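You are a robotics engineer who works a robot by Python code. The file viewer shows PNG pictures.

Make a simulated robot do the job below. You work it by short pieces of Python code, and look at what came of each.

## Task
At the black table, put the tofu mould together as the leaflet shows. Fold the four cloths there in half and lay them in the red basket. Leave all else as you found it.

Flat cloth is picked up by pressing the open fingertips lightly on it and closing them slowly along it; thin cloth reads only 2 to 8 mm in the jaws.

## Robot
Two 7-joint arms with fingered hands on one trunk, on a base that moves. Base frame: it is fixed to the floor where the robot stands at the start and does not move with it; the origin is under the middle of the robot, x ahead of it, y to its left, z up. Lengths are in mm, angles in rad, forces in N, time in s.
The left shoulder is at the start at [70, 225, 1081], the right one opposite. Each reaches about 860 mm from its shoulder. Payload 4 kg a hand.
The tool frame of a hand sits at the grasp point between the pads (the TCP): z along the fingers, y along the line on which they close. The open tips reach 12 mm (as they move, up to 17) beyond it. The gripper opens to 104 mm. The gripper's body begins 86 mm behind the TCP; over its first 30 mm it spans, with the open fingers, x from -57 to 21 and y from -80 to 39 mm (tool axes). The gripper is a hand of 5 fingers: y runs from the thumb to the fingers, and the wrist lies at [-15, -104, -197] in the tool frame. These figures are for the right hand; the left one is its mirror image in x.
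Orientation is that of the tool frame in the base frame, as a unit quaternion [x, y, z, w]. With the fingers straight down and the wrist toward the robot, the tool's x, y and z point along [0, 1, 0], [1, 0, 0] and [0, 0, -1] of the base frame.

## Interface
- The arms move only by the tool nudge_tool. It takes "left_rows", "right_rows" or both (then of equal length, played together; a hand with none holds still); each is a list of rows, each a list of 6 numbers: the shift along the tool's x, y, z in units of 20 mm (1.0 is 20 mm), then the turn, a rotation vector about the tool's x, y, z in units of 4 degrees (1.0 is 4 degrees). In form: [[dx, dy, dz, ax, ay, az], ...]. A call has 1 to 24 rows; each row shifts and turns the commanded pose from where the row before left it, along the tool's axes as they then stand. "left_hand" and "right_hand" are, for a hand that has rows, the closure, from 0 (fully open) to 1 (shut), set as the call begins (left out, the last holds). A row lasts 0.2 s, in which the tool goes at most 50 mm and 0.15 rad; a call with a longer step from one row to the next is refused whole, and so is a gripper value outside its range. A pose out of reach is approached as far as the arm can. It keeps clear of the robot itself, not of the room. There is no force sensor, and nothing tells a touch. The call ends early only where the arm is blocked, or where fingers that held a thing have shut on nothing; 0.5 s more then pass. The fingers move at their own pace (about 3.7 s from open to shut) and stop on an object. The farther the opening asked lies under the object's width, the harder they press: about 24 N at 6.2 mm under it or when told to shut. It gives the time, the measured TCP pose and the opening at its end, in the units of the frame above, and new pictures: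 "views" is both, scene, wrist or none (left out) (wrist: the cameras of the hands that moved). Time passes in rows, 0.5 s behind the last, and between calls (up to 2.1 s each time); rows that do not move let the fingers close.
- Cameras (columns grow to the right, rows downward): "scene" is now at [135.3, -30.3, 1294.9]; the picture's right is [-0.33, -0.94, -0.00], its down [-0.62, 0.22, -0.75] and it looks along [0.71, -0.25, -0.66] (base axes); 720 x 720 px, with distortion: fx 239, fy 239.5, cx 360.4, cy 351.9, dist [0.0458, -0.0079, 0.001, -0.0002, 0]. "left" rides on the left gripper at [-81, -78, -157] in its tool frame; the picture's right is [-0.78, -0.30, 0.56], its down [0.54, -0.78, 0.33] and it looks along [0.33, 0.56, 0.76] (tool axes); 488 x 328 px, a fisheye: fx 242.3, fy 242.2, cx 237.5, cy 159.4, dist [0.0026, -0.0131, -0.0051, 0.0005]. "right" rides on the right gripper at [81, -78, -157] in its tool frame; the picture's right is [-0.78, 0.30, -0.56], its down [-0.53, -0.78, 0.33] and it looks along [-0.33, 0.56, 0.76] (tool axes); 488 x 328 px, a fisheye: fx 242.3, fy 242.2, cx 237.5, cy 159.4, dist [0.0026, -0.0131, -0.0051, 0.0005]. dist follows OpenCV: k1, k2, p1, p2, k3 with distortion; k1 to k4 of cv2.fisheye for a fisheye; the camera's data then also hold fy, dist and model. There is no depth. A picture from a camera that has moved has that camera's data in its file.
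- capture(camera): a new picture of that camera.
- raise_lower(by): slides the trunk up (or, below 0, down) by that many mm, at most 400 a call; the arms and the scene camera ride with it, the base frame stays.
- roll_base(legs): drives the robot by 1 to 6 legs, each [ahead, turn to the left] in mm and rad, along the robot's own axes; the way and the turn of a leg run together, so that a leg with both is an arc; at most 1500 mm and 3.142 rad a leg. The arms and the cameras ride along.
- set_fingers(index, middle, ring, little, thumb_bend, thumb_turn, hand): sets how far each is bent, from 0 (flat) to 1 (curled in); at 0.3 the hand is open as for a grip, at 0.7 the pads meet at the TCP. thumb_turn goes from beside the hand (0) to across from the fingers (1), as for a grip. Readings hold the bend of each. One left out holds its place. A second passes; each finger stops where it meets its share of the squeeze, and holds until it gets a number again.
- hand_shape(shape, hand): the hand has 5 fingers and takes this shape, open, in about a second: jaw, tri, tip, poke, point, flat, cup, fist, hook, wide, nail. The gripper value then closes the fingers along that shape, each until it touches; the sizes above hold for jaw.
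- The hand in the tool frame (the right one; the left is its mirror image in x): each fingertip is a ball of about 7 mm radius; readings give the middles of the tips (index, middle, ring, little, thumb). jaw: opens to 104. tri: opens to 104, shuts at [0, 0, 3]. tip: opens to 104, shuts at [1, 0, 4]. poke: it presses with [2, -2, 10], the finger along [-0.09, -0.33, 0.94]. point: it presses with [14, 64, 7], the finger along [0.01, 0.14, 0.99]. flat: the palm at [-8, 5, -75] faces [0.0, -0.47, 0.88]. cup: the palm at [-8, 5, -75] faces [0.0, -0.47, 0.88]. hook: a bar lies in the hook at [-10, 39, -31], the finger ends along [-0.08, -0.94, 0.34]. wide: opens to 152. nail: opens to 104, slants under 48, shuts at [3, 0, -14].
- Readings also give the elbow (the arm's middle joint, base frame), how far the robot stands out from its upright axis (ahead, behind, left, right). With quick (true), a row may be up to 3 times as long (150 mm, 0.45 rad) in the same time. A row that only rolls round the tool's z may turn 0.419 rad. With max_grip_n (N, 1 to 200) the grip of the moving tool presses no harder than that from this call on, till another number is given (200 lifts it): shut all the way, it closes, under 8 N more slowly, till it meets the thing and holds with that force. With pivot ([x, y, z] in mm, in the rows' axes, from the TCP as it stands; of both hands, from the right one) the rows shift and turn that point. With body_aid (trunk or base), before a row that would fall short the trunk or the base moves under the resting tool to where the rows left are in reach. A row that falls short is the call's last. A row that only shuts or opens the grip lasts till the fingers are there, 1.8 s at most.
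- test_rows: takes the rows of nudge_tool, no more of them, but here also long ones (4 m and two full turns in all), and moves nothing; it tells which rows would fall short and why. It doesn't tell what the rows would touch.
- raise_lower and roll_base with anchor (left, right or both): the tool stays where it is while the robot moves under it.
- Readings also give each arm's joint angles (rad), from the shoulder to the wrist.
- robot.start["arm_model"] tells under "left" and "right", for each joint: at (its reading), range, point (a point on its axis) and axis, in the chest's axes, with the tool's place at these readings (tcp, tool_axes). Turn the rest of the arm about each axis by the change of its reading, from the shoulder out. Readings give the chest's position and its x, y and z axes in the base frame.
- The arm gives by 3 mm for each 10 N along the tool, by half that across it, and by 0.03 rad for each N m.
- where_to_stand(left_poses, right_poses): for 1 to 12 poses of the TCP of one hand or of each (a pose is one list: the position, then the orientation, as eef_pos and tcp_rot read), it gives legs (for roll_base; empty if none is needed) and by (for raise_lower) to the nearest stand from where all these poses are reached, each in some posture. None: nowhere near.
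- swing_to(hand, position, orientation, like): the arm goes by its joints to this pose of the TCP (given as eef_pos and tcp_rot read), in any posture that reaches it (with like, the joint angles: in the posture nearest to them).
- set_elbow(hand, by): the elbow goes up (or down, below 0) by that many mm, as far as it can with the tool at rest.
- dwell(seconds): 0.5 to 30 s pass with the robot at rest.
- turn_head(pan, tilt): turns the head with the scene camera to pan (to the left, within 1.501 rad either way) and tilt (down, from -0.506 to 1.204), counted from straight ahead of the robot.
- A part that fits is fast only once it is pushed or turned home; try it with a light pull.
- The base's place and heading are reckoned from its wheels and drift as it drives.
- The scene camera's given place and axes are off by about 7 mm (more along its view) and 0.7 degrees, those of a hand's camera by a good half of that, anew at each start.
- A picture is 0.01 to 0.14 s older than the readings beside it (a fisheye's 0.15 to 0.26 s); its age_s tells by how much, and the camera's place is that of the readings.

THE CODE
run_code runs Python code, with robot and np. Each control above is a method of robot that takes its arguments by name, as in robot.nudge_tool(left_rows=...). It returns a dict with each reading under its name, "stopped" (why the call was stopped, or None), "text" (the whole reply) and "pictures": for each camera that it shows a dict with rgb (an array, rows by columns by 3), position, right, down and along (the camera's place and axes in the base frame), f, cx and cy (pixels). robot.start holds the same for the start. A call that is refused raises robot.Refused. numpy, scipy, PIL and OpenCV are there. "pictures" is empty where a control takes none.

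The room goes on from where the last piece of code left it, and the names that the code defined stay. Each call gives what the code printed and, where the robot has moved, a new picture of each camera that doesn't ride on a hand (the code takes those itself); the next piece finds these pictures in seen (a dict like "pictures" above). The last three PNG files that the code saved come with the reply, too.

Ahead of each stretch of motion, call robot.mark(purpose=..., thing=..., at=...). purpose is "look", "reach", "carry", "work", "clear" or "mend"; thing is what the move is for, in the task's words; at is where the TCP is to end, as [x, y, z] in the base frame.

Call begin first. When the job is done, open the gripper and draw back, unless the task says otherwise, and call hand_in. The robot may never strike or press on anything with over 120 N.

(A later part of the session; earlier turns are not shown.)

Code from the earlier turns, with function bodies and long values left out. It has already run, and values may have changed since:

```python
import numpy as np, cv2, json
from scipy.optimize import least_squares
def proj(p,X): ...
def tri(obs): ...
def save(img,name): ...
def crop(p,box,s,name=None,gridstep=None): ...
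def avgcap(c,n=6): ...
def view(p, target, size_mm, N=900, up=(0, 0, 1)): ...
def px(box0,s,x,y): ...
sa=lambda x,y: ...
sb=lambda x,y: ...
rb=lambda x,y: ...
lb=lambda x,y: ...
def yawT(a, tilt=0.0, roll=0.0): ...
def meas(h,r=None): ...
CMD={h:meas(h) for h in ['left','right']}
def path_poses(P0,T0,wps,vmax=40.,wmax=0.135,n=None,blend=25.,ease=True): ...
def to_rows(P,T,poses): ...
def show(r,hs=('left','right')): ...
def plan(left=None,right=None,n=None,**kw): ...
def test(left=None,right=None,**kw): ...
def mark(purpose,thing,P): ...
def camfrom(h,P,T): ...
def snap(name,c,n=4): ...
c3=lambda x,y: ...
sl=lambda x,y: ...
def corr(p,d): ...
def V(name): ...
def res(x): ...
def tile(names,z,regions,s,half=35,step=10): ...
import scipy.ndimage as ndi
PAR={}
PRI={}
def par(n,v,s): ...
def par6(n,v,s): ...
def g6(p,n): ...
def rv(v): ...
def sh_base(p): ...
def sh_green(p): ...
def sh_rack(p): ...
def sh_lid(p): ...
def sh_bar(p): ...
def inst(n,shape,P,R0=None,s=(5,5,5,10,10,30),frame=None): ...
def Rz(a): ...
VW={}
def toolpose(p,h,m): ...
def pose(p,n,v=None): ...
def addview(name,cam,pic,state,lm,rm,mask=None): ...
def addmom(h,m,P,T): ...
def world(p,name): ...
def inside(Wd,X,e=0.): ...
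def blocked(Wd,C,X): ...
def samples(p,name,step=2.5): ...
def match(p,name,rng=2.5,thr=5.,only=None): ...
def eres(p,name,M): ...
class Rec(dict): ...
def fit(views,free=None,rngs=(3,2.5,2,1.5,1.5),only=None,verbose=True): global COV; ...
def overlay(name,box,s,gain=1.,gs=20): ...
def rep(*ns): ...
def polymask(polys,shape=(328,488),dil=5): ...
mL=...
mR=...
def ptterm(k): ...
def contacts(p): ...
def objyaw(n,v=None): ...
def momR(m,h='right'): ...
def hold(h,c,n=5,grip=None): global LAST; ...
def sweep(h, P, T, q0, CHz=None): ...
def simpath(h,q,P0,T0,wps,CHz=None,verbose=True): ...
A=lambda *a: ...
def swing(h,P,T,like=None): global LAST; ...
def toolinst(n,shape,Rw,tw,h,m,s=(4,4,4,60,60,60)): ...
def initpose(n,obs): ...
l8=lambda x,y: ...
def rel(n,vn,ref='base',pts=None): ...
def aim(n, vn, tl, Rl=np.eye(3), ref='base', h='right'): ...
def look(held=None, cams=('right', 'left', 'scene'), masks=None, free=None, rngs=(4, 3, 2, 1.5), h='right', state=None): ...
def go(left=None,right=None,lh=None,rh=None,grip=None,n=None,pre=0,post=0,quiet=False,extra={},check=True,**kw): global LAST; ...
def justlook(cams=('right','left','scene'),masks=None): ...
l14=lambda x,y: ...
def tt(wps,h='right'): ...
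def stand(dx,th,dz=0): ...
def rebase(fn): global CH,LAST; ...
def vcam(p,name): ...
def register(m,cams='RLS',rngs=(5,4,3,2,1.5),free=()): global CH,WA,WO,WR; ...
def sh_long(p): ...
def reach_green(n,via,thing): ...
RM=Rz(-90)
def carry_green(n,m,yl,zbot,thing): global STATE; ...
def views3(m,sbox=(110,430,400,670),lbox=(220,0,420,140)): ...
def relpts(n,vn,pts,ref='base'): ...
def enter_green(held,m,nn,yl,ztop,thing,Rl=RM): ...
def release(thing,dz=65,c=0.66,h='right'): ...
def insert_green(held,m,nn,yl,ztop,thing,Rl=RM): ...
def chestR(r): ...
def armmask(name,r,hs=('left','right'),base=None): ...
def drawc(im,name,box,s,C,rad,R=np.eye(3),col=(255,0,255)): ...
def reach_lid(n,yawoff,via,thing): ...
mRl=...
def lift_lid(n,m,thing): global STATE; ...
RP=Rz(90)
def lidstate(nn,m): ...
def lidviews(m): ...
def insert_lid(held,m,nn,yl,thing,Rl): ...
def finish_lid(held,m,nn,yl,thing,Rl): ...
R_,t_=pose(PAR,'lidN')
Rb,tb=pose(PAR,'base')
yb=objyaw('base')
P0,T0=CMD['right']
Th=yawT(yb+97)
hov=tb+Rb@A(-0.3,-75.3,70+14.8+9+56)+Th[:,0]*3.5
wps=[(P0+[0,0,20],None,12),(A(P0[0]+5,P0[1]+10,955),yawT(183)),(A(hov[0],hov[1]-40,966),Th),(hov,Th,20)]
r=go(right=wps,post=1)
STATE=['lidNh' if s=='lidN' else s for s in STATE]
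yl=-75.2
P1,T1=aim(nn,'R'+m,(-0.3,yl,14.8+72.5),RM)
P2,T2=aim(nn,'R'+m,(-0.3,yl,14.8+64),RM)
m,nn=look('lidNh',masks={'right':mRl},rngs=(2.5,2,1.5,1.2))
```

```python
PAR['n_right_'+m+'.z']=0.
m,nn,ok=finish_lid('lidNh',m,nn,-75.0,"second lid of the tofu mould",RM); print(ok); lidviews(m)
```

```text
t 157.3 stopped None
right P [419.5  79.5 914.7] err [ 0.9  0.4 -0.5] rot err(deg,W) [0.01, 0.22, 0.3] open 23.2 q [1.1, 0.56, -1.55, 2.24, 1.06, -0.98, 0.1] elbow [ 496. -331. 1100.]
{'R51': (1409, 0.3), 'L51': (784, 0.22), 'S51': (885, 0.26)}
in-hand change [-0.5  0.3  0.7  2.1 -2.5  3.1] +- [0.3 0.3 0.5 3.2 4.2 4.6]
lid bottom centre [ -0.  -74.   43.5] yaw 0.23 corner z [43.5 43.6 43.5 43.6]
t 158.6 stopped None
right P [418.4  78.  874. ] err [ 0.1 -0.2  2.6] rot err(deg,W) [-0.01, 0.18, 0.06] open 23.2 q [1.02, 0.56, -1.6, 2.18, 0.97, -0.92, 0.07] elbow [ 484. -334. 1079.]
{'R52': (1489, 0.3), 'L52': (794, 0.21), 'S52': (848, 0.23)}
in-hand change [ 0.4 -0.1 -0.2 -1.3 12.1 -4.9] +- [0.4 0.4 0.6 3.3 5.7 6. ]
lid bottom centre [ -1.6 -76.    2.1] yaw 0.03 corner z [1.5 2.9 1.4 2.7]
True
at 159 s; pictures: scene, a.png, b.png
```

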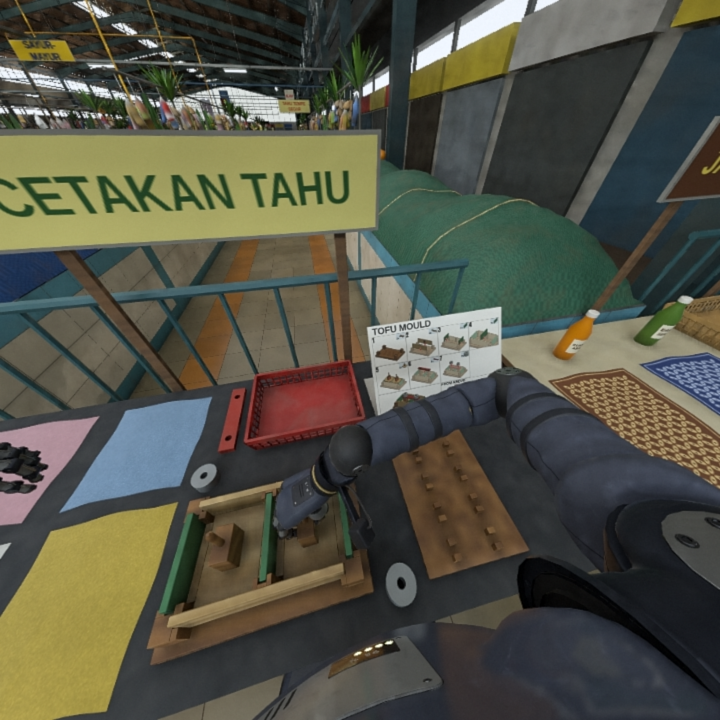

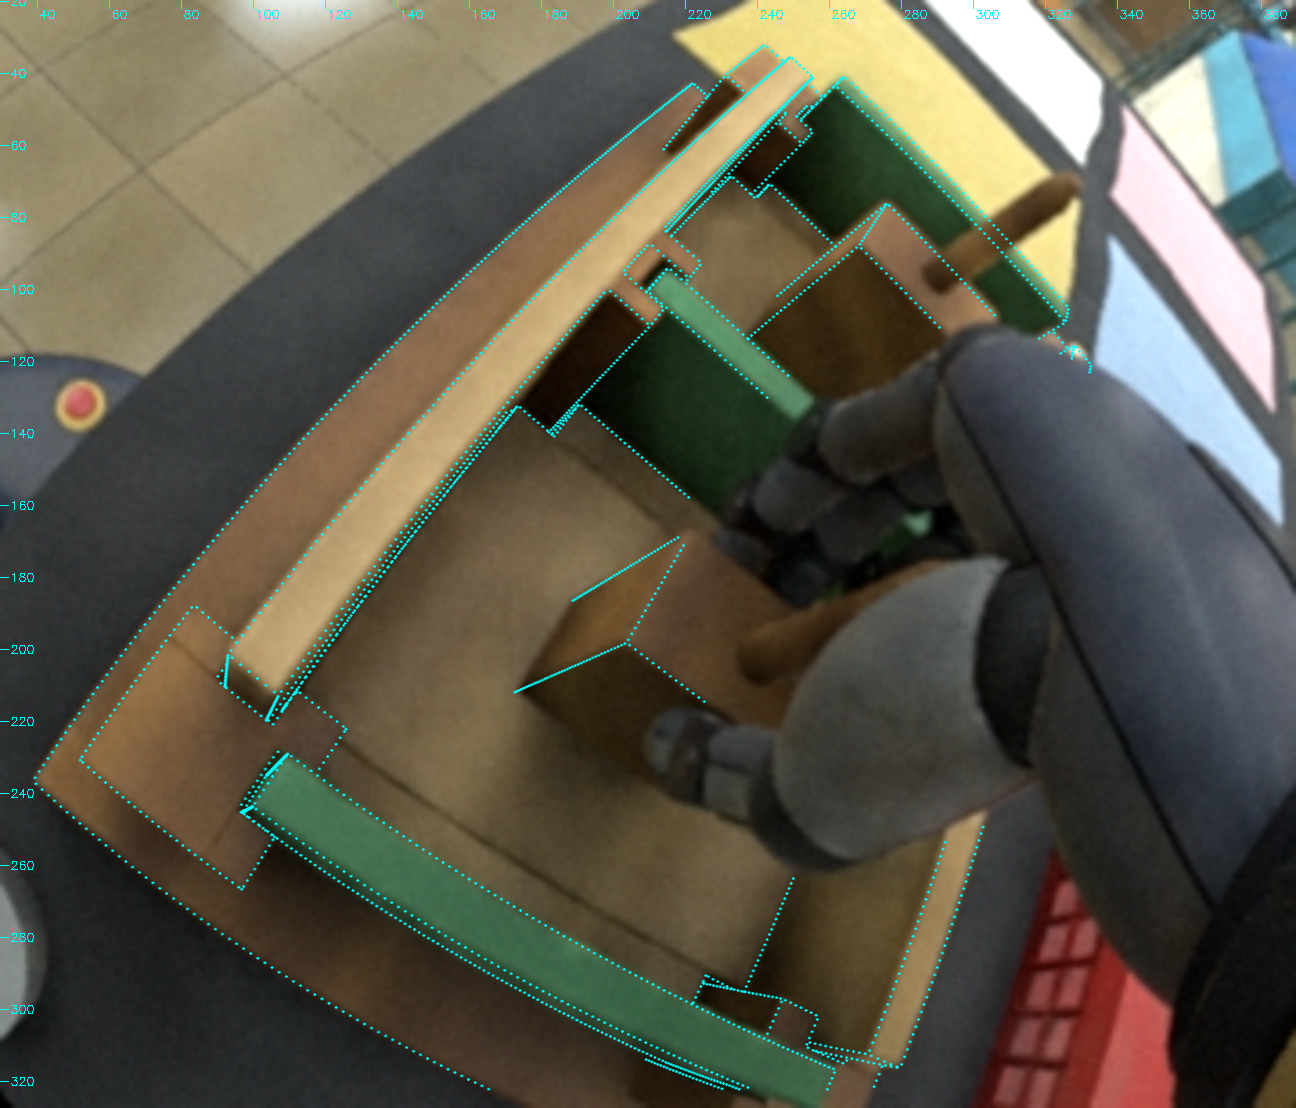

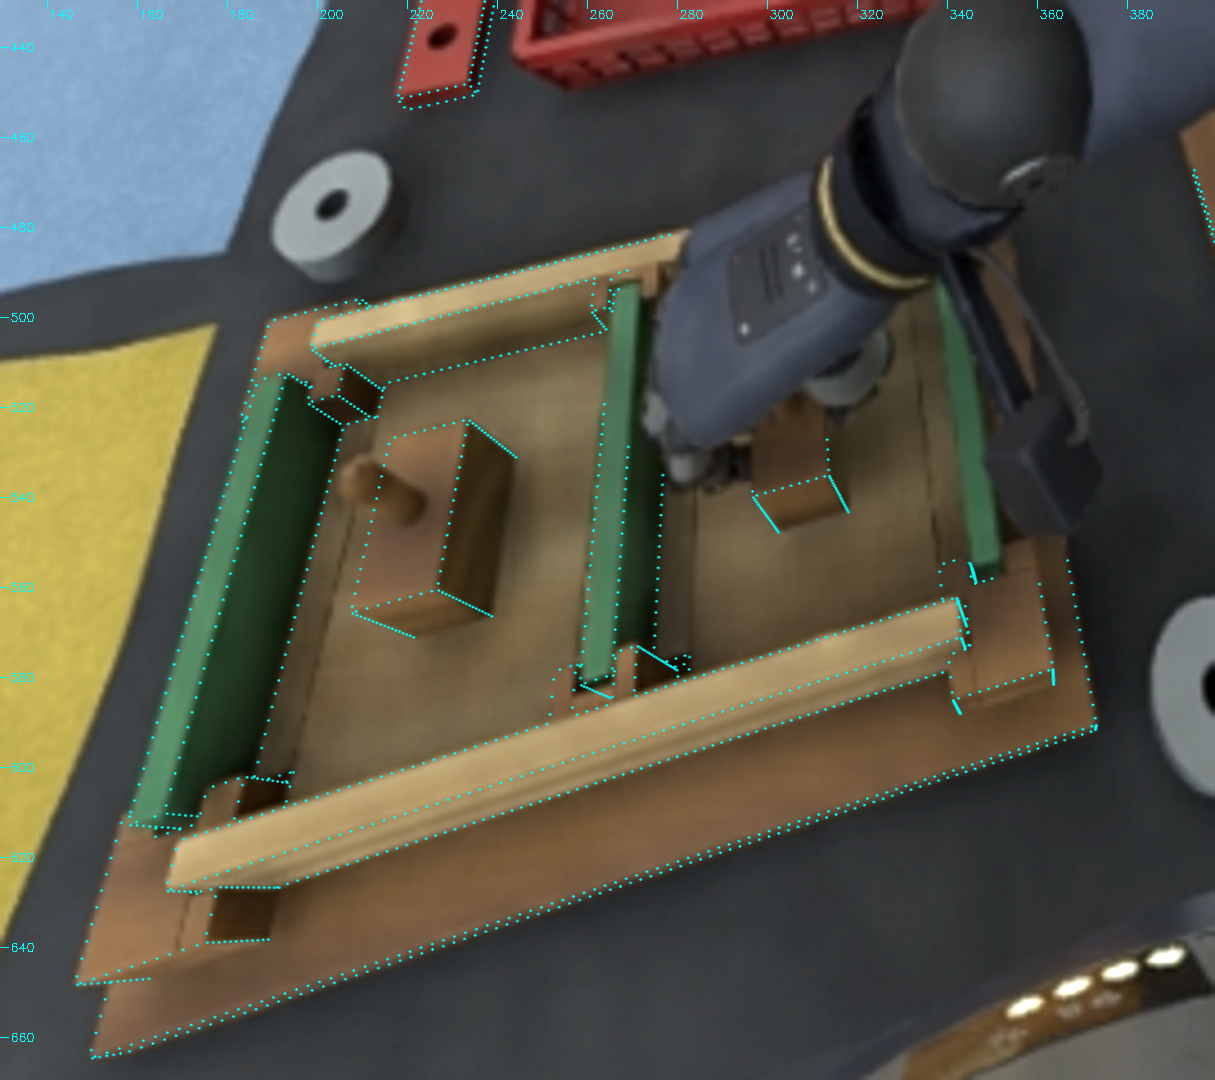

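```python
inst('DR','lid',(-1.2,-75.6,15),RM,(1.5,1.5,1,4,4,20),'base')
def circ_fit(views,C0,r0,zfree=True,it=5,rng=(4,3,2,1.5,1.5),R=np.eye(3),fixr=False,verbose=False):
    x=np.r_[C0,r0].astype(float); an=np.linspace(0,2*np.pi,48,endpoint=False); E=np.cos(an)[:,None]*R[:,0]+np.sin(an)[:,None]*R[:,1]; Tn=np.cross(R[:,2],E)
    for rg in rng:
        obs=[]
        for vn in views:
            c=vcam(PAR,vn); X=x[:3]+x[3]*E; uv=proj(c,X); tg=proj(c,X+Tn*.5)-uv; tg/=np.linalg.norm(tg,axis=1)[:,None]; nr=np.c_[-tg[:,1],tg[:,0]]
            img=c['rgb'].astype(np.float32); ts=np.arange(-rg-1,rg+1.01,.25); G=uv[:,None]+ts[None,:,None]*nr[:,None]
            pr=np.stack([ndi.map_coordinates(img[...,k],[G[...,1],G[...,0]],order=3,mode='nearest') for k in range(3)],-1)
            g=np.linalg.norm(pr[:,4:]-pr[:,:-4],axis=2); tt_=ts[2:-2]; k=(g*np.exp(-.5*(tt_/rg)**2))[:,1:-1].argmax(1)+1; I=np.arange(len(k))
            off=tt_[k]+np.clip(.125*(g[I,k-1]-g[I,k+1])/np.minimum(g[I,k-1]-2*g[I,k]+g[I,k+1],-1e-6),-.25,.25); w=np.minimum(1,g[I,k]/20)*(g[I,k]>6)
            mk=VW[vn]['mask']; H_,W_=img.shape[:2]; ui=np.clip(uv.round().astype(int),0,[W_-1,H_-1])
            if mk is not None: w=w*(mk[ui[:,1],ui[:,0]]==0)
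            obs.append((c,uv+off[:,None]*nr,nr,w))
        f=lambda y: np.concatenate([((proj(c,y[:3]+y[3]*E)-q)*nr).sum(1)*w for c,q,nr,w in obs]+[[(y[2]-C0[2])*(.05 if zfree else 10),(y[3]-r0)*(10 if fixr else .05)]])
        x=least_squares(f,x,loss='cauchy',f_scale=.4).x
    if verbose: print(x,'res',np.median(np.abs(f(x))).round(2))
    return x
Rr,tr=pose(PAR,'bar')
for s_ in (-1,1): print('hole',Rr.T@(circ_fit(['R8','R9','R12','S48'],tr+Rr@A(75*s_,0,0),8,False,verbose=True)[:3]-tr))
RL=circ_fit(['S48','L48','L3','R9','S2','R8'],A(596,329,812),27,verbose=True); circ_fit(['S48','L48','L3','R9','S2'],RL[:3],7.5,False,verbose=True)
RR=circ_fit(['S48','S2','R18','R29','R20'],A(305,-83,812),27,verbose=True); circ_fit(['S48','S2','R18','R29'],RR[:3],7.5,False,verbose=True)
# basket rim corners
cS=vcam(PAR,'S2'); cL=vcam(PAR,'L2'); c8=vcam(PAR,'R8'); c3_=vcam(PAR,'R3'); sb2=lambda x,y: px((130,330),3.5,x,y)
for k,o in {'NL':[(cS,sb2(304,316)),(cL,lb(244,703)),(c8,c3(601,312))],'FL':[(cS,sb2(328,117)),(cL,lb(101,259)),(c8,c3(748,91))],'FR':[(cS,sb2(652,45)),(c3_,c3(550,108)),(c8,c3(1051,380))],'NR':[(cS,sb2(703,210)),(cL,lb(928,312))]}.items(): print(k,*tri(o))
for ro in (15,20,24):
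    tt([(A(700,330,900),yawT(-90,0,ro)),(A(771,296,789),yawT(-90,0,ro)),(A(740,296,900),yawT(-90,0,ro)),(A(560,250,990),yawT(-130,0,ro)),(A(423,152,970),yawT(-180,0,ro)),(A(423,152,885),yawT(-180,0,ro))],'left')
```

```text
[696.1 296.  793.9   8.3] res 0.12
hole [-74.9   0.1   0. ]
[846.2 295.2 793.9   7.9] res 0.05
hole [75.1  0.   0. ]
[595.1 328.6 808.3  28.2] res 0.16
[595.2 328.5 808.3   7.8] res 0.22
[304.8 -84.6 809.6  28.1] res 0.18
[304.7 -84.6 809.6   7.9] res 0.17
NL [639.9 232.1 842.3] [array([0.1, 0.4]), array([-0.5, -0.2]), array([0.5, 0.1])]
FL [892.1 231.5 837.3] [array([ 0.6, -0.4]), array([-0.3,  0.5]), array([-0.4, -0. ])]
FR [873.9 -96.7 848. ] [array([-0.4,  0.5]), array([0.6, 0.8]), array([ 0.6, -0.5])]
NR [639.4 -96.4 836.9] [array([ 0., -0.]), array([-0.,  0.])]
29 every row is in reach
29 every row is in reach
29 every row is in reach
at 159 s; pictures: scene
```

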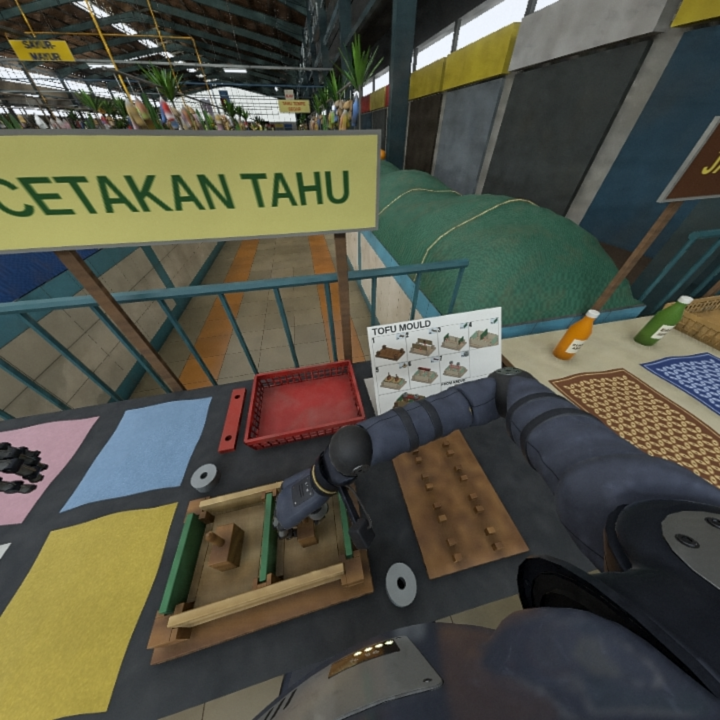

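```python
STATE=['base','WF','WN','EL','ER','DV','DL','DR','rack','bar']
P0,T0=CMD['right']; mark("clear","second lid of the tofu mould",P0+[0,0,100])
go(right=[(P0+[0,0,20],T0,15),(P0+[0,0,100],T0)],rh=0.45,pre=3)
Rr,tr=pose(PAR,'bar'); Tb=yawT(objyaw('bar')-90,0,15); gb=A(tr[0],tr[1],PAR['zt']+11.5)
hovL=gb+[-8,0,85]; hovR=A(RR[0],RR[1],900)
mark("reach","red bar of the tofu mould",hovL)
r=robot.hand_shape(shape='tri',hand='left'); LAST=dict(r); print(r['left_fingertips'])
r=go(left=[(hovL,Tb)],right=[(A(330,-60,960),yawT(150)),(hovR,yawT(170))],lh=0.38,rh=0.2,post=2)
print(r['left_fingertips'],r['right_fingertips'])
m=justlook(masks={'right':mR,'left':mL})
save(overlay('L'+m,(0,0,488,328),3,1.1),'a.png'); save(overlay('S'+m,(130,370,500,670),3.6,1.2),'b.png'); save(overlay('R'+m,(0,0,488,328),2.5,1.2),'c.png')
```

```text
t 161.7 stopped None
right P [418.8  78.2 971.2] err [ 0.5  0.  -0.2] rot err(deg,W) [-0.0, 0.29, 0.06] open 56.3 q [1.22, 0.56, -1.47, 2.31, 1.19, -1.06, 0.17] elbow [ 511. -328. 1131.]
[[-8.2, 58.0, 3.0], [9.3, 58.4, 3.9], [24.3, -7.0, -54.1], [35.7, -9.0, -56.7], [0.0, -60.2, 2.9]]
t 165.5 stopped None
left P [763.2 295.3 875.9] err [ 0.2 -0.2 -0.4] rot err(deg,W) [-0.14, 0.05, -0.03] open 64.4 q [1.1, 0.49, -1.03, 0.8, 1.73, -1.25, -1.7] elbow [ 420.  413. 1104.]
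right P [305.2 -84.9 900.1] err [ 0.4 -0.2  0.1] rot err(deg,W) [0.13, 0.22, 0.24] open 81.5 q [1.11, 0.78, -1.69, 2.43, 1.63, -1.3, -1.26] elbow [ 467. -393. 1117.]
[[-9.5, 39.0, 3.5], [8.9, 39.0, 3.8], [24.9, -6.8, -55.1], [36.3, -8.7, -61.6], [-0.7, -40.4, 2.9]] [[6.3, 49.0, 4.1], [-10.0, 48.6, 4.2], [-26.6, 48.8, -0.4], [-43.4, 50.0, -15.1], [0.0, -49.9, 3.1]]
at 166 s; pictures: scene, a.png, b.png, c.png
```

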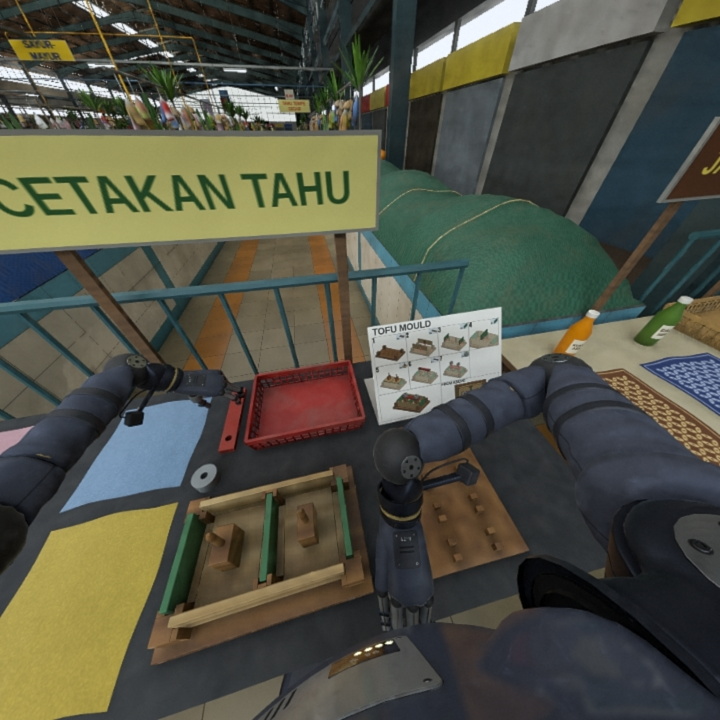

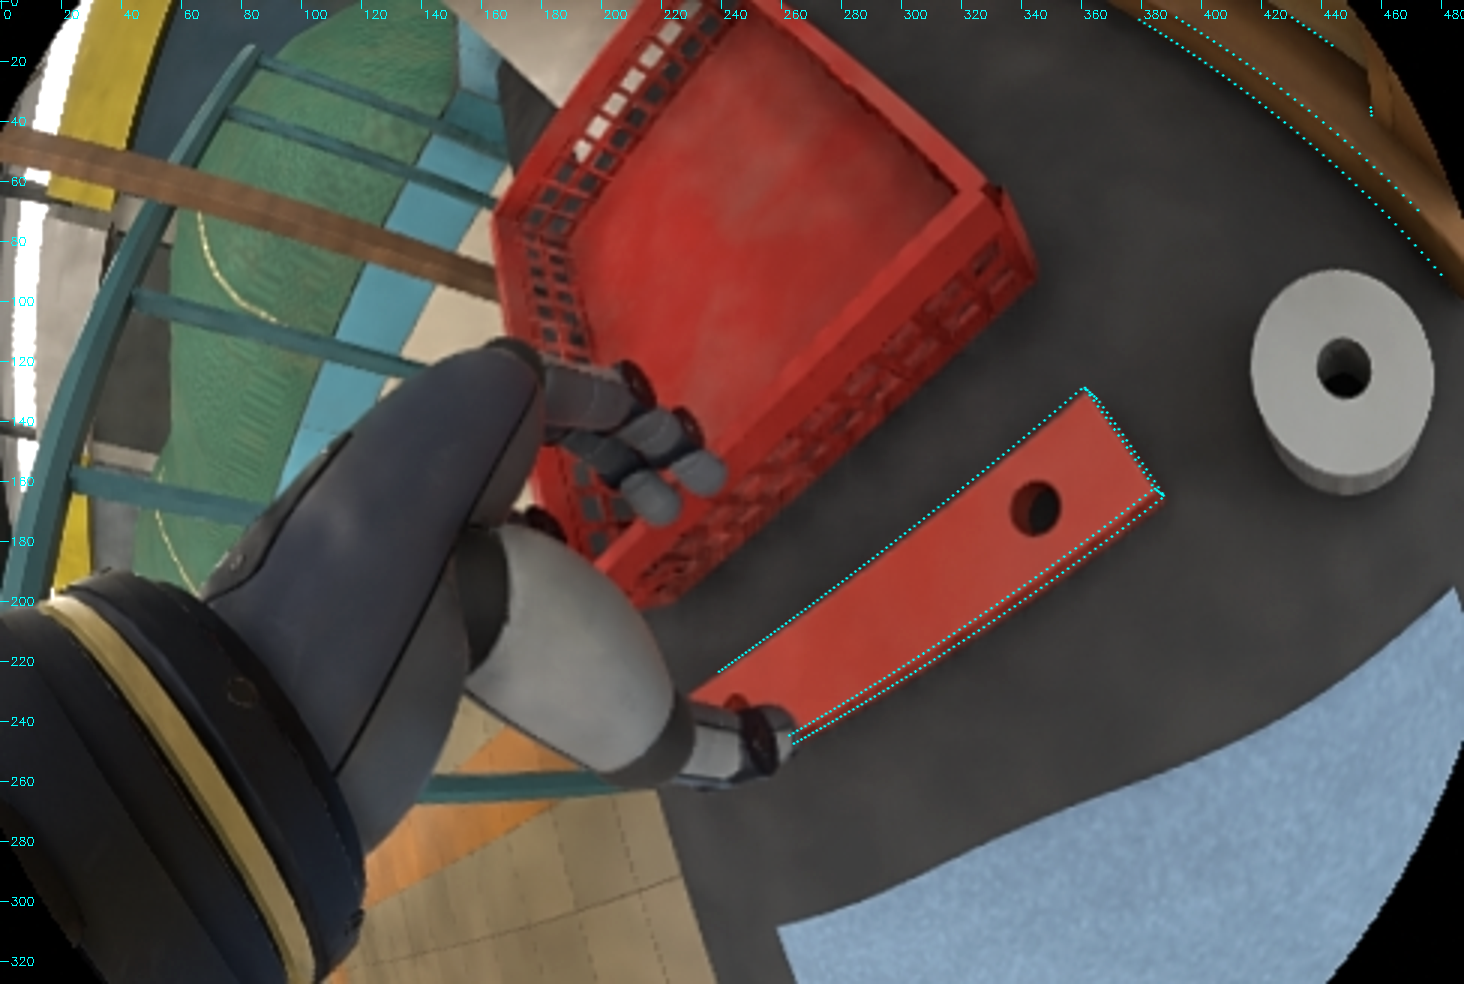

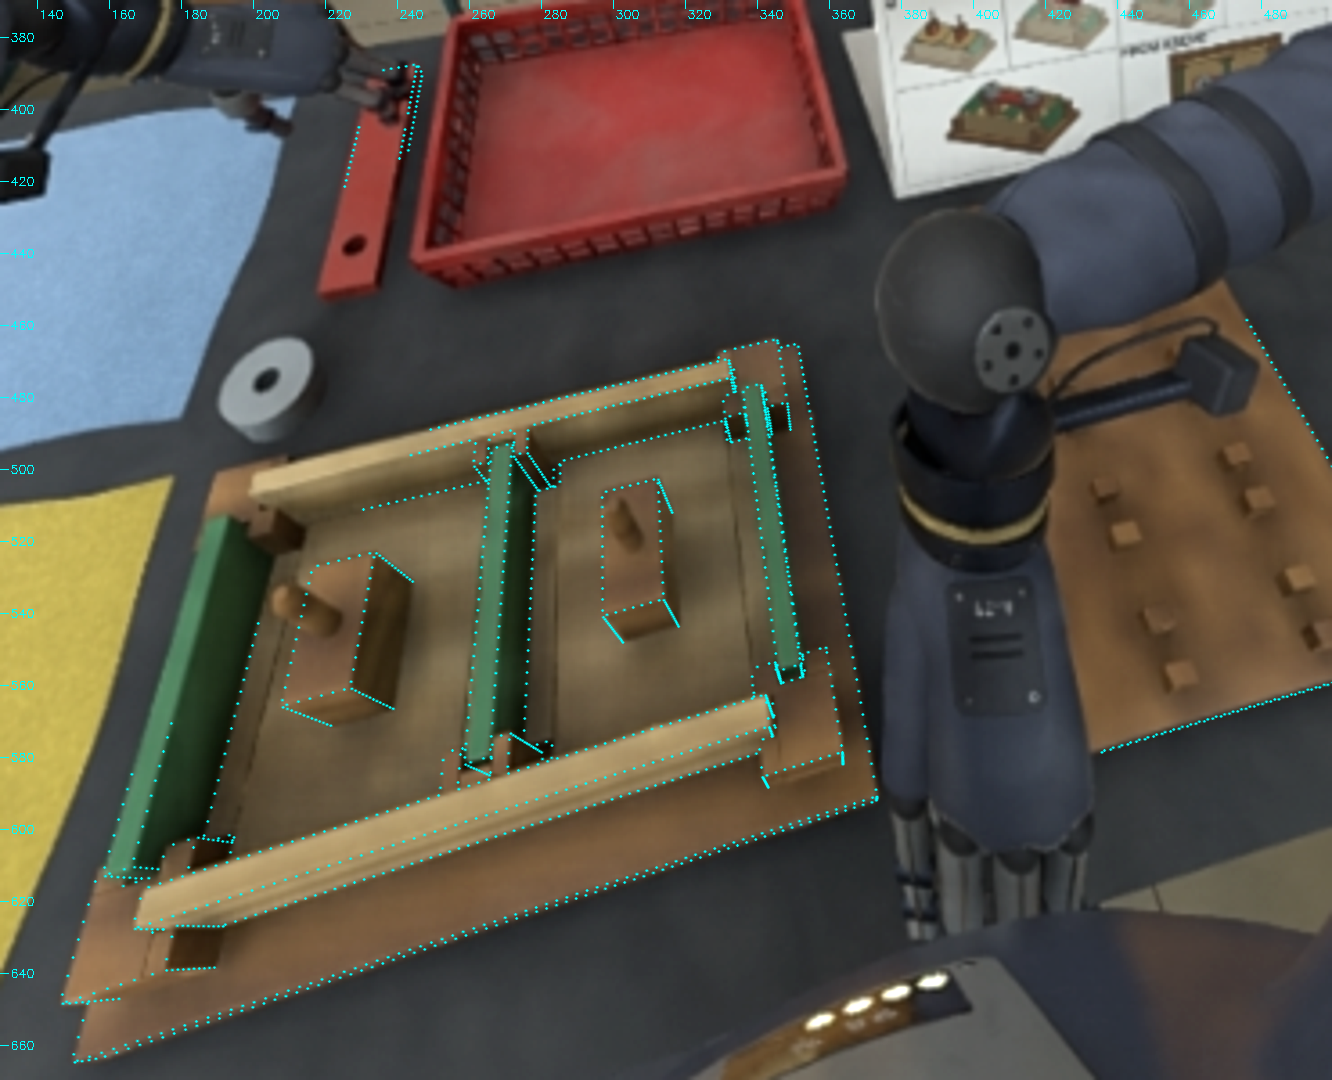

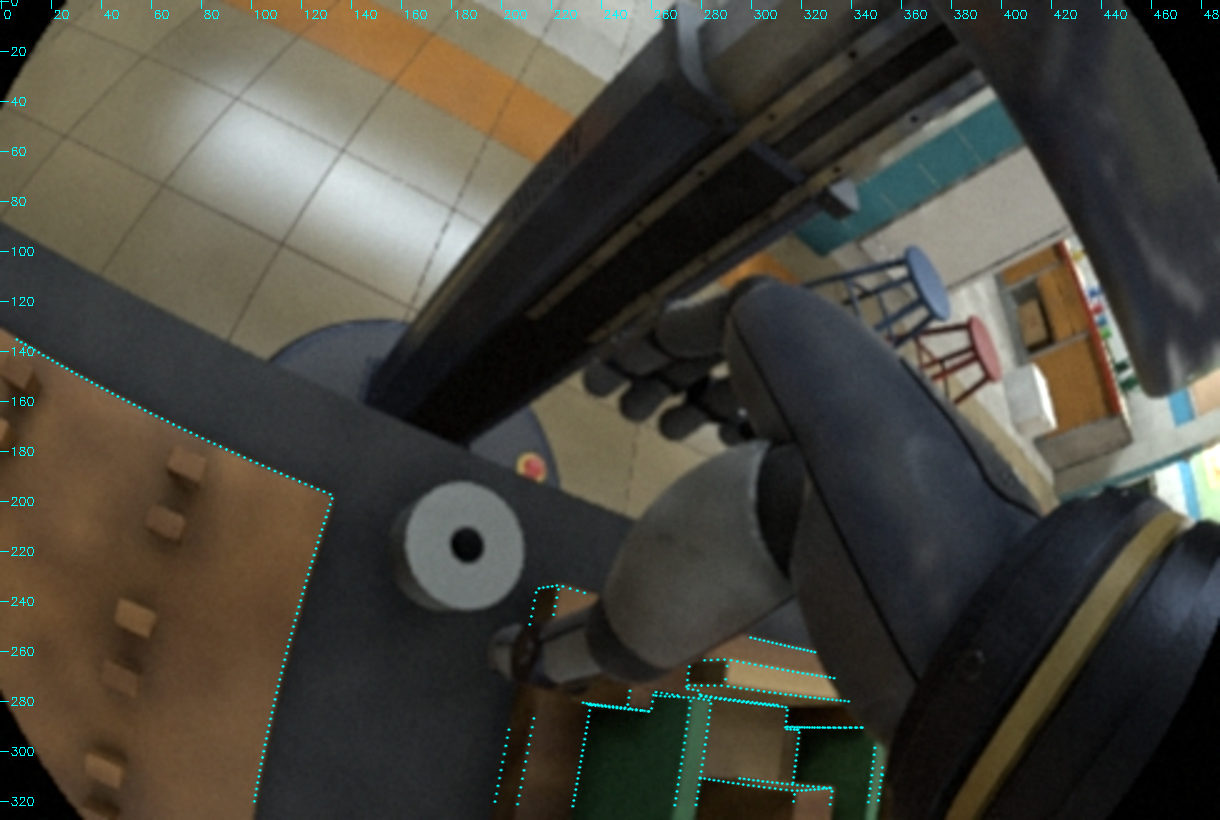

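```python
mLt=polymask([[(0,200),(66,192),(110,143),(168,112),(214,120),(243,156),(225,176),(198,180),(226,232),(264,234),(266,254),(210,264),(155,238),(115,290),(110,328),(0,328)]])
VW['L'+m]['mask']=armmask('L'+m,LAST,base=mLt)
for k in 'xyz': PRI['n_left_%s.%s'%(m,k)]=(0,1.5)
fit(['L'+m,'S'+m,'R'+m],free=['n_left_'+m,'n_right_'+m,'n_S'+m,'DR','DL'],rngs=(4,3,2,1.5)); rep('n_left_'+m,'n_right_'+m,'DR','DL')
nL=g6(PAR,'n_left_'+m)[:3]
print(circ_fit(['L'+m,'S'+m],RL[:3],28,verbose=False))
RR2=circ_fit(['R'+m,'S48','R29'],RR[:3],28,verbose=True)
gbc=gb-nL*[1,1,0.6]
mark("reach","red bar of the tofu mould",gbc)
r=go(left=[(gbc+[0,0,40],Tb),(gbc,Tb,15)],post=2); print(r['left_fingertips'])
m=justlook(masks={'right':mR,'left':mLt})
for k in 'xyz': PRI['n_left_%s.%s'%(m,k)]=(0,1.5)
fit(['L'+m],free=['n_left_'+m],rngs=(4,3,2,1.5)); rep('n_left_'+m)
P,T=toolpose(PAR,'left',m); print((np.array(r['left_fingertips'])@T.T+P)[[0,1,4]]-A(tr[0],tr[1],PAR['zt']))
save(overlay('L'+m,(0,0,488,328),3,1.1),'a.png')
```

```text
{'L53': (302, 0.18), 'S53': (958, 0.23), 'R53': (453, 0.29)}

 n_left_53 [-0.1 -1.6 -0.1 -0.1 -0.1  0.3] +- [0.4 0.3 0.7 1.3 1.2 1.1] 
 n_right_53 [ 0.2 -0.4 -0.  -0.7  0.  -0.6] +- [0.2 0.3 0.3 1.1 1.2 0.8] 
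 DR [ -1.3 -76.2  16.   -1.8   1.6   3.1] +- [0.3 0.3 0.4 2.9 3.4 6.8] 
 DL [ -0.8  74.6  14.7  -0.2   1.5 -19.3] +- [0.4 0.5 0.9 3.2 3.5 8.2] 
[595.2 328.8 808.3  27.9]
[304.8 -84.3 809.3  28.2] res 0.16
t 167.0 stopped None
left P [771.2 296.8 793.4] err [ 0.  -0.2  2.1] rot err(deg,W) [-0.61, 0.01, -0.09] open 63.8 q [1.12, 0.23, -0.96, 0.22, 1.74, -1.23, -2.09] elbow [ 453.  336. 1098.]
[[-8.5, 39.7, 3.9], [7.9, 39.0, 3.9], [24.9, -6.8, -55.1], [36.3, -8.7, -61.6], [-0.7, -40.4, 2.9]]
{'L54': (260, 0.19)}

 n_left_54 [-0.6 -0.8  1.1 -0.   0.2  0.7] +- [0.3 0.2 0.3 1.3 1.2 1.2] 
[[ -7.9 -39.2   9.2]
 [  7.9 -38.5  13.4]
 [ -0.2  40.9  11.3]]
at 167 s; pictures: scene, a.png
```

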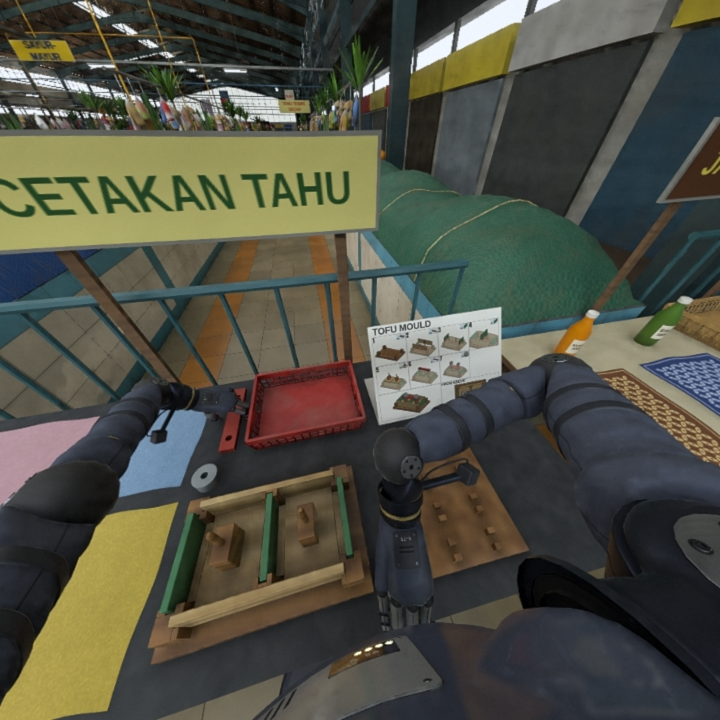

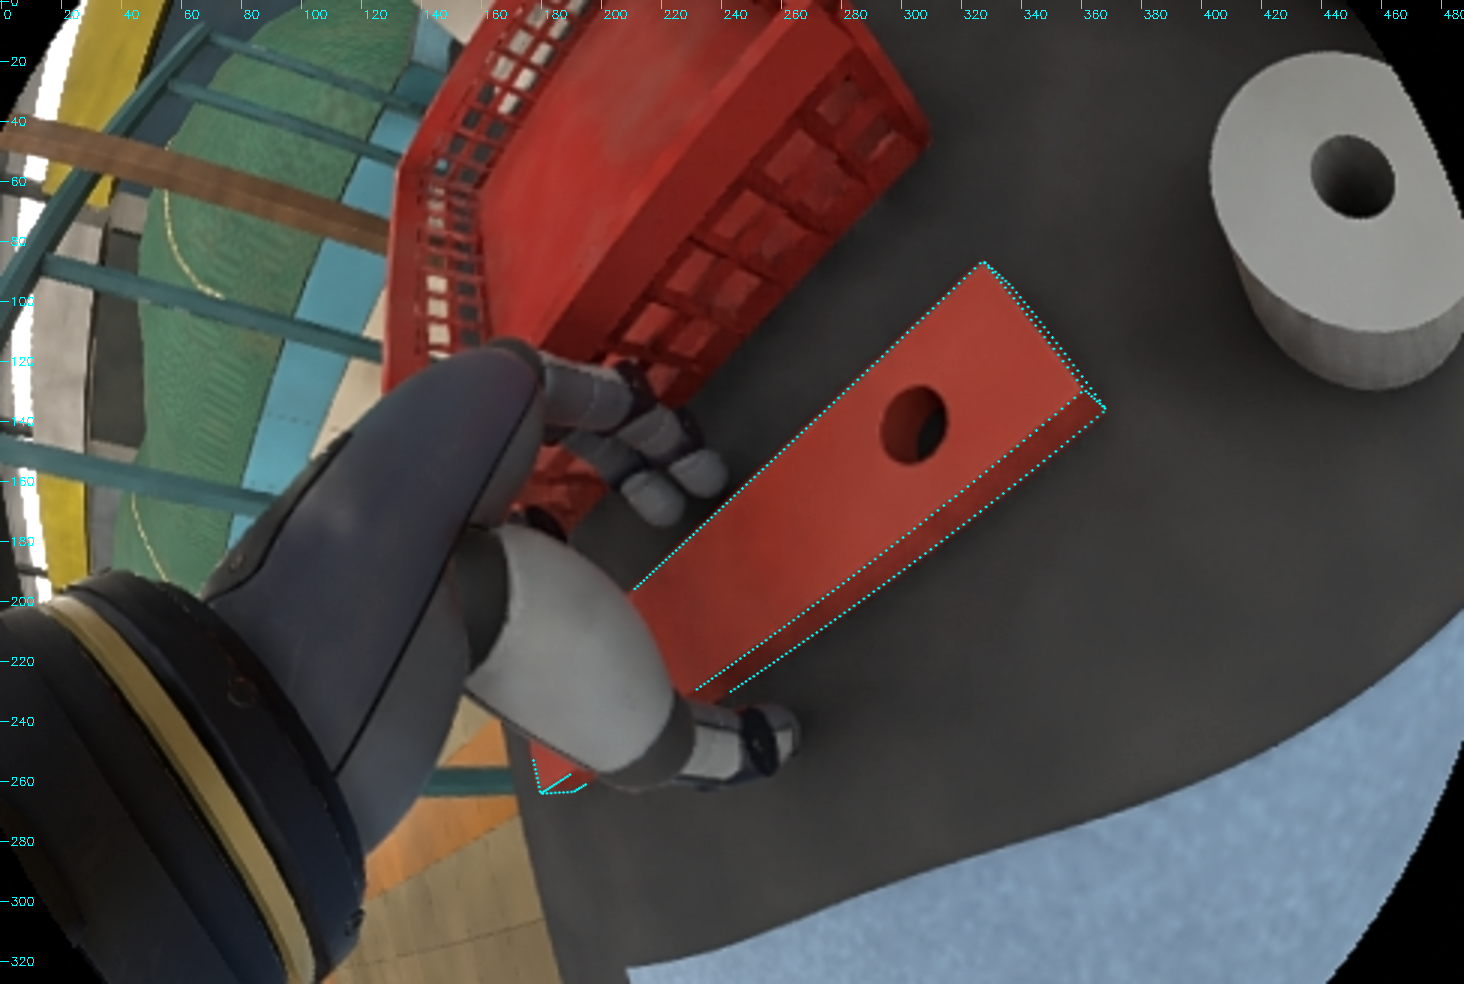

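```python
import inspect
from PIL import Image
p=robot.capture(camera='left')['pictures']['left']
Image.fromarray(p['rgb']).resize((976,656),Image.LANCZOS).save('l.png')
p=robot.capture(camera='scene')['pictures']['scene']
Image.fromarray(p['rgb']).resize((1080,1080),Image.LANCZOS).save('s.png')
```

```text
at 167 s; pictures: l.png, s.png
```

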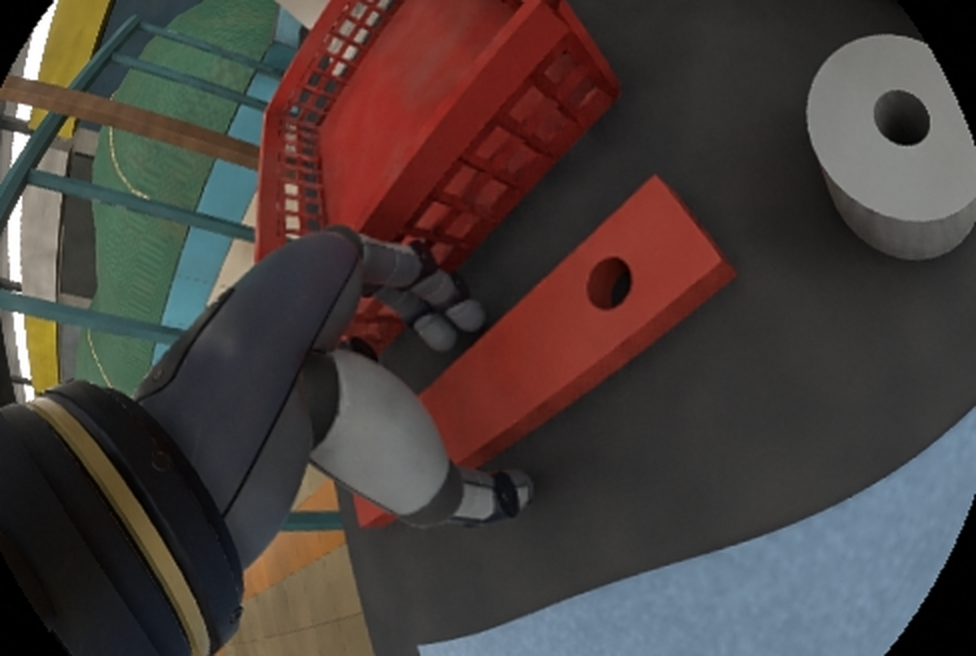

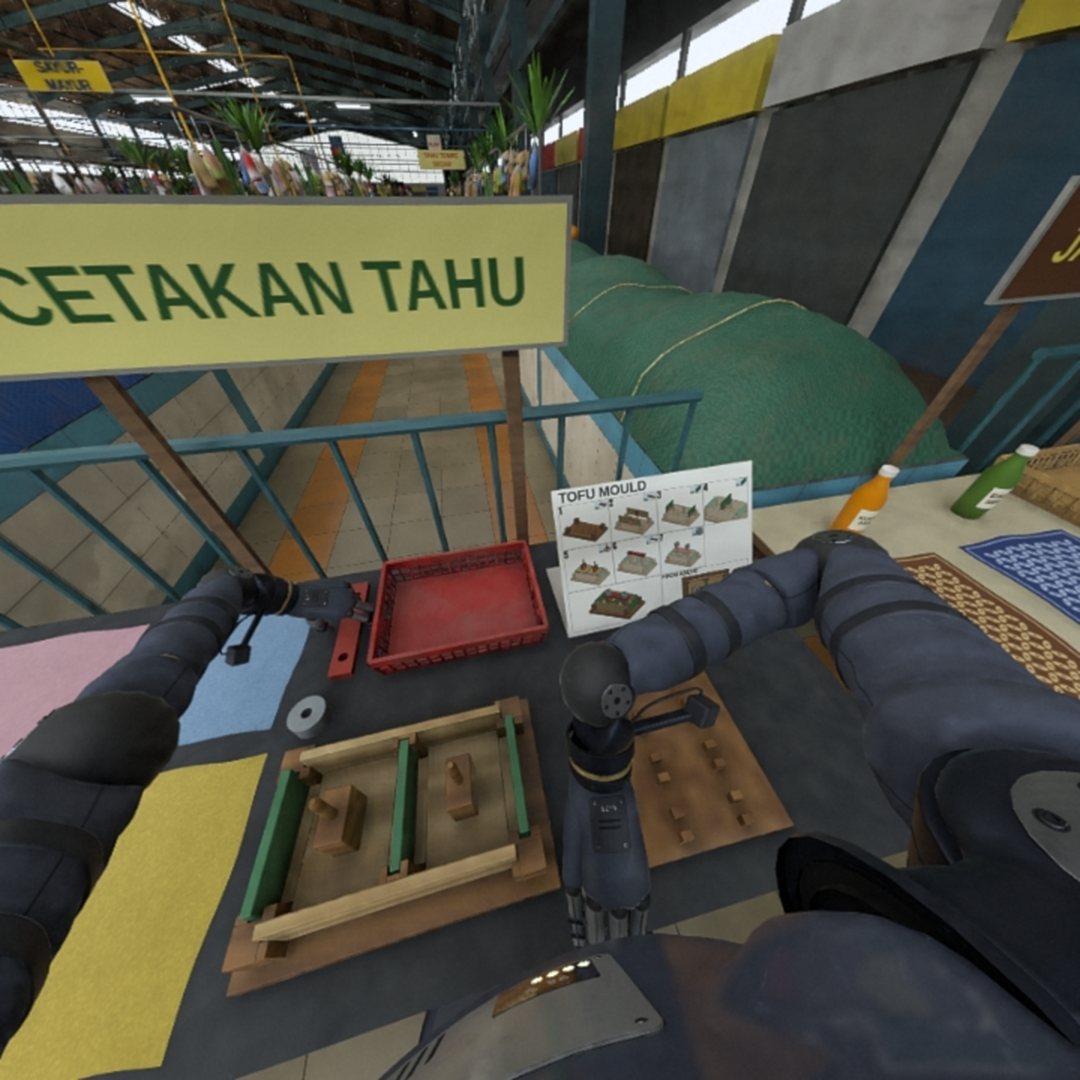

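```python
P0,T0=CMD['left']; mark("reach","red bar",P0+[0,0,-1.5])
r=go(left=[(P0+[0,0,-1.5],T0,10)],lh=1.0,post=6)
print(r['left_fingertips'],r['left_bend'])
m=justlook(masks={'left':mLt})
save(overlay('L'+m,(100,40,420,300),3),'l.png')
```

```text
t 168.9 stopped None
left P [771.5 292.6 793.2] err [ 0.4 -4.5  3.4] rot err(deg,W) [-0.83, 0.04, -0.12] open 35.1 q [1.12, 0.21, -0.96, 0.18, 1.74, -1.23, -2.11] elbow [ 456.  332. 1100.]
[[-8.1, 28.1, 3.2], [10.0, 24.4, 4.0], [24.9, -7.9, -60.9], [35.8, -6.7, -66.4], [-3.8, -22.3, 1.8]] [0.54, 0.57, 0.98, 0.99, 0.57, 1.0]
at 169 s; pictures: scene, l.png
```

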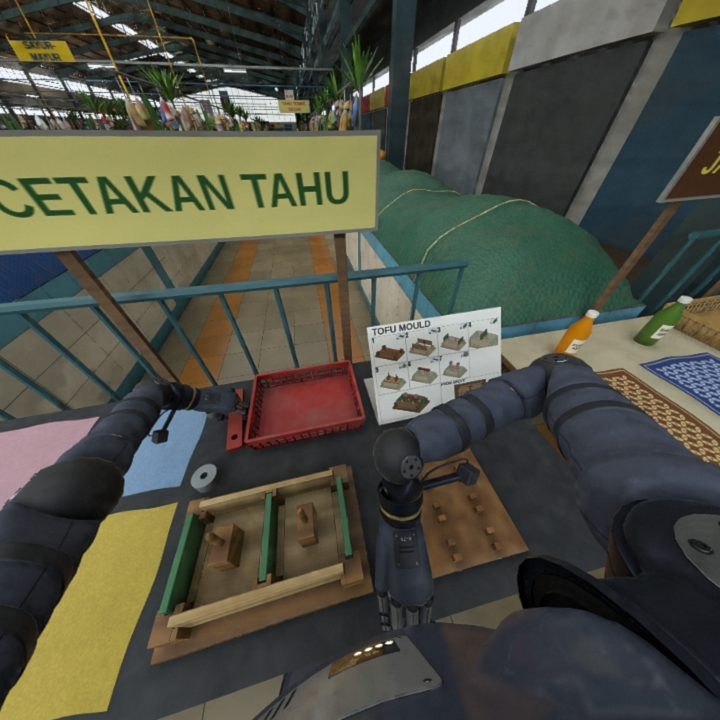

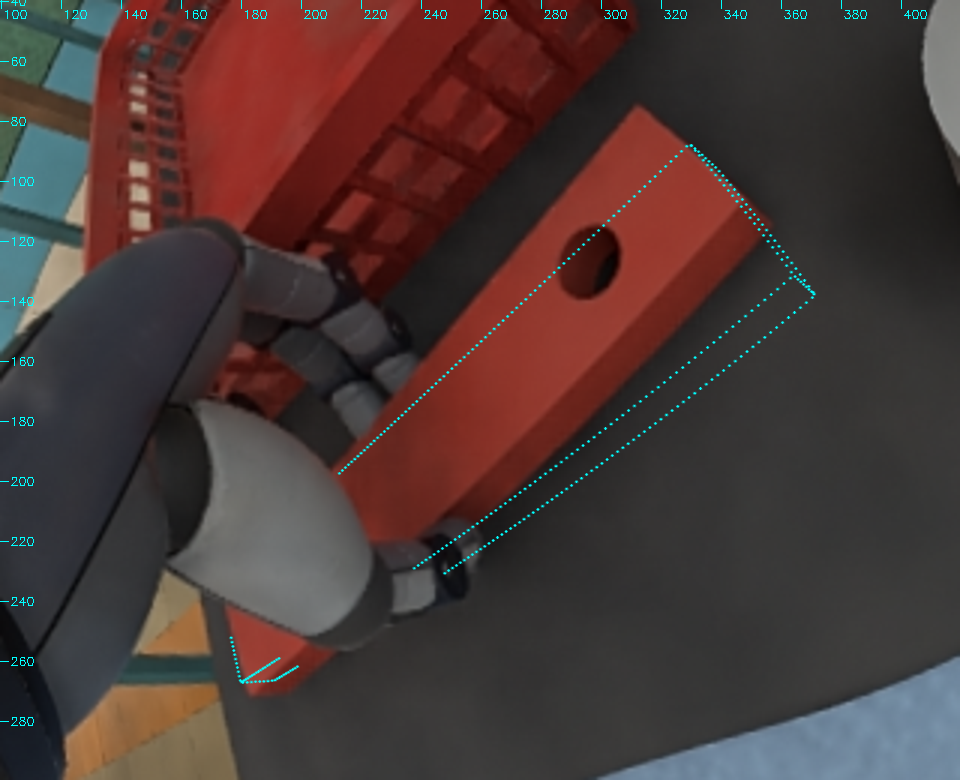

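```python
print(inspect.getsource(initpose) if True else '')
print(g6(PAR,'bar'), pose(PAR,'bar'))
pl=vcam(PAR,'L'+m)
save(crop(pl,(160,50,400,300),4,gridstep=10),'l.png')
ps_=vcam(PAR,'S'+m); save(crop(ps_,(190,360,290,470),8,gridstep=10),'s.png')
```

```text
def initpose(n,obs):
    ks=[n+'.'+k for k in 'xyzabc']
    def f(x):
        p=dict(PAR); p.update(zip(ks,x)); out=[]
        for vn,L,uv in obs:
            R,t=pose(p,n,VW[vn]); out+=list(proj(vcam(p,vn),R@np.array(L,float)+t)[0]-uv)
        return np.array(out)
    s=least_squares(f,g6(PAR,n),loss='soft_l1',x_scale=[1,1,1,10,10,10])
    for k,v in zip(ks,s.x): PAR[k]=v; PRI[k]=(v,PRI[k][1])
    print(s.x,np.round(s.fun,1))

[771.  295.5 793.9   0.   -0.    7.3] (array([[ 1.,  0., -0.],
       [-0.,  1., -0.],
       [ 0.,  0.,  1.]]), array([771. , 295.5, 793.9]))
at 169 s; pictures: l.png, s.png
```

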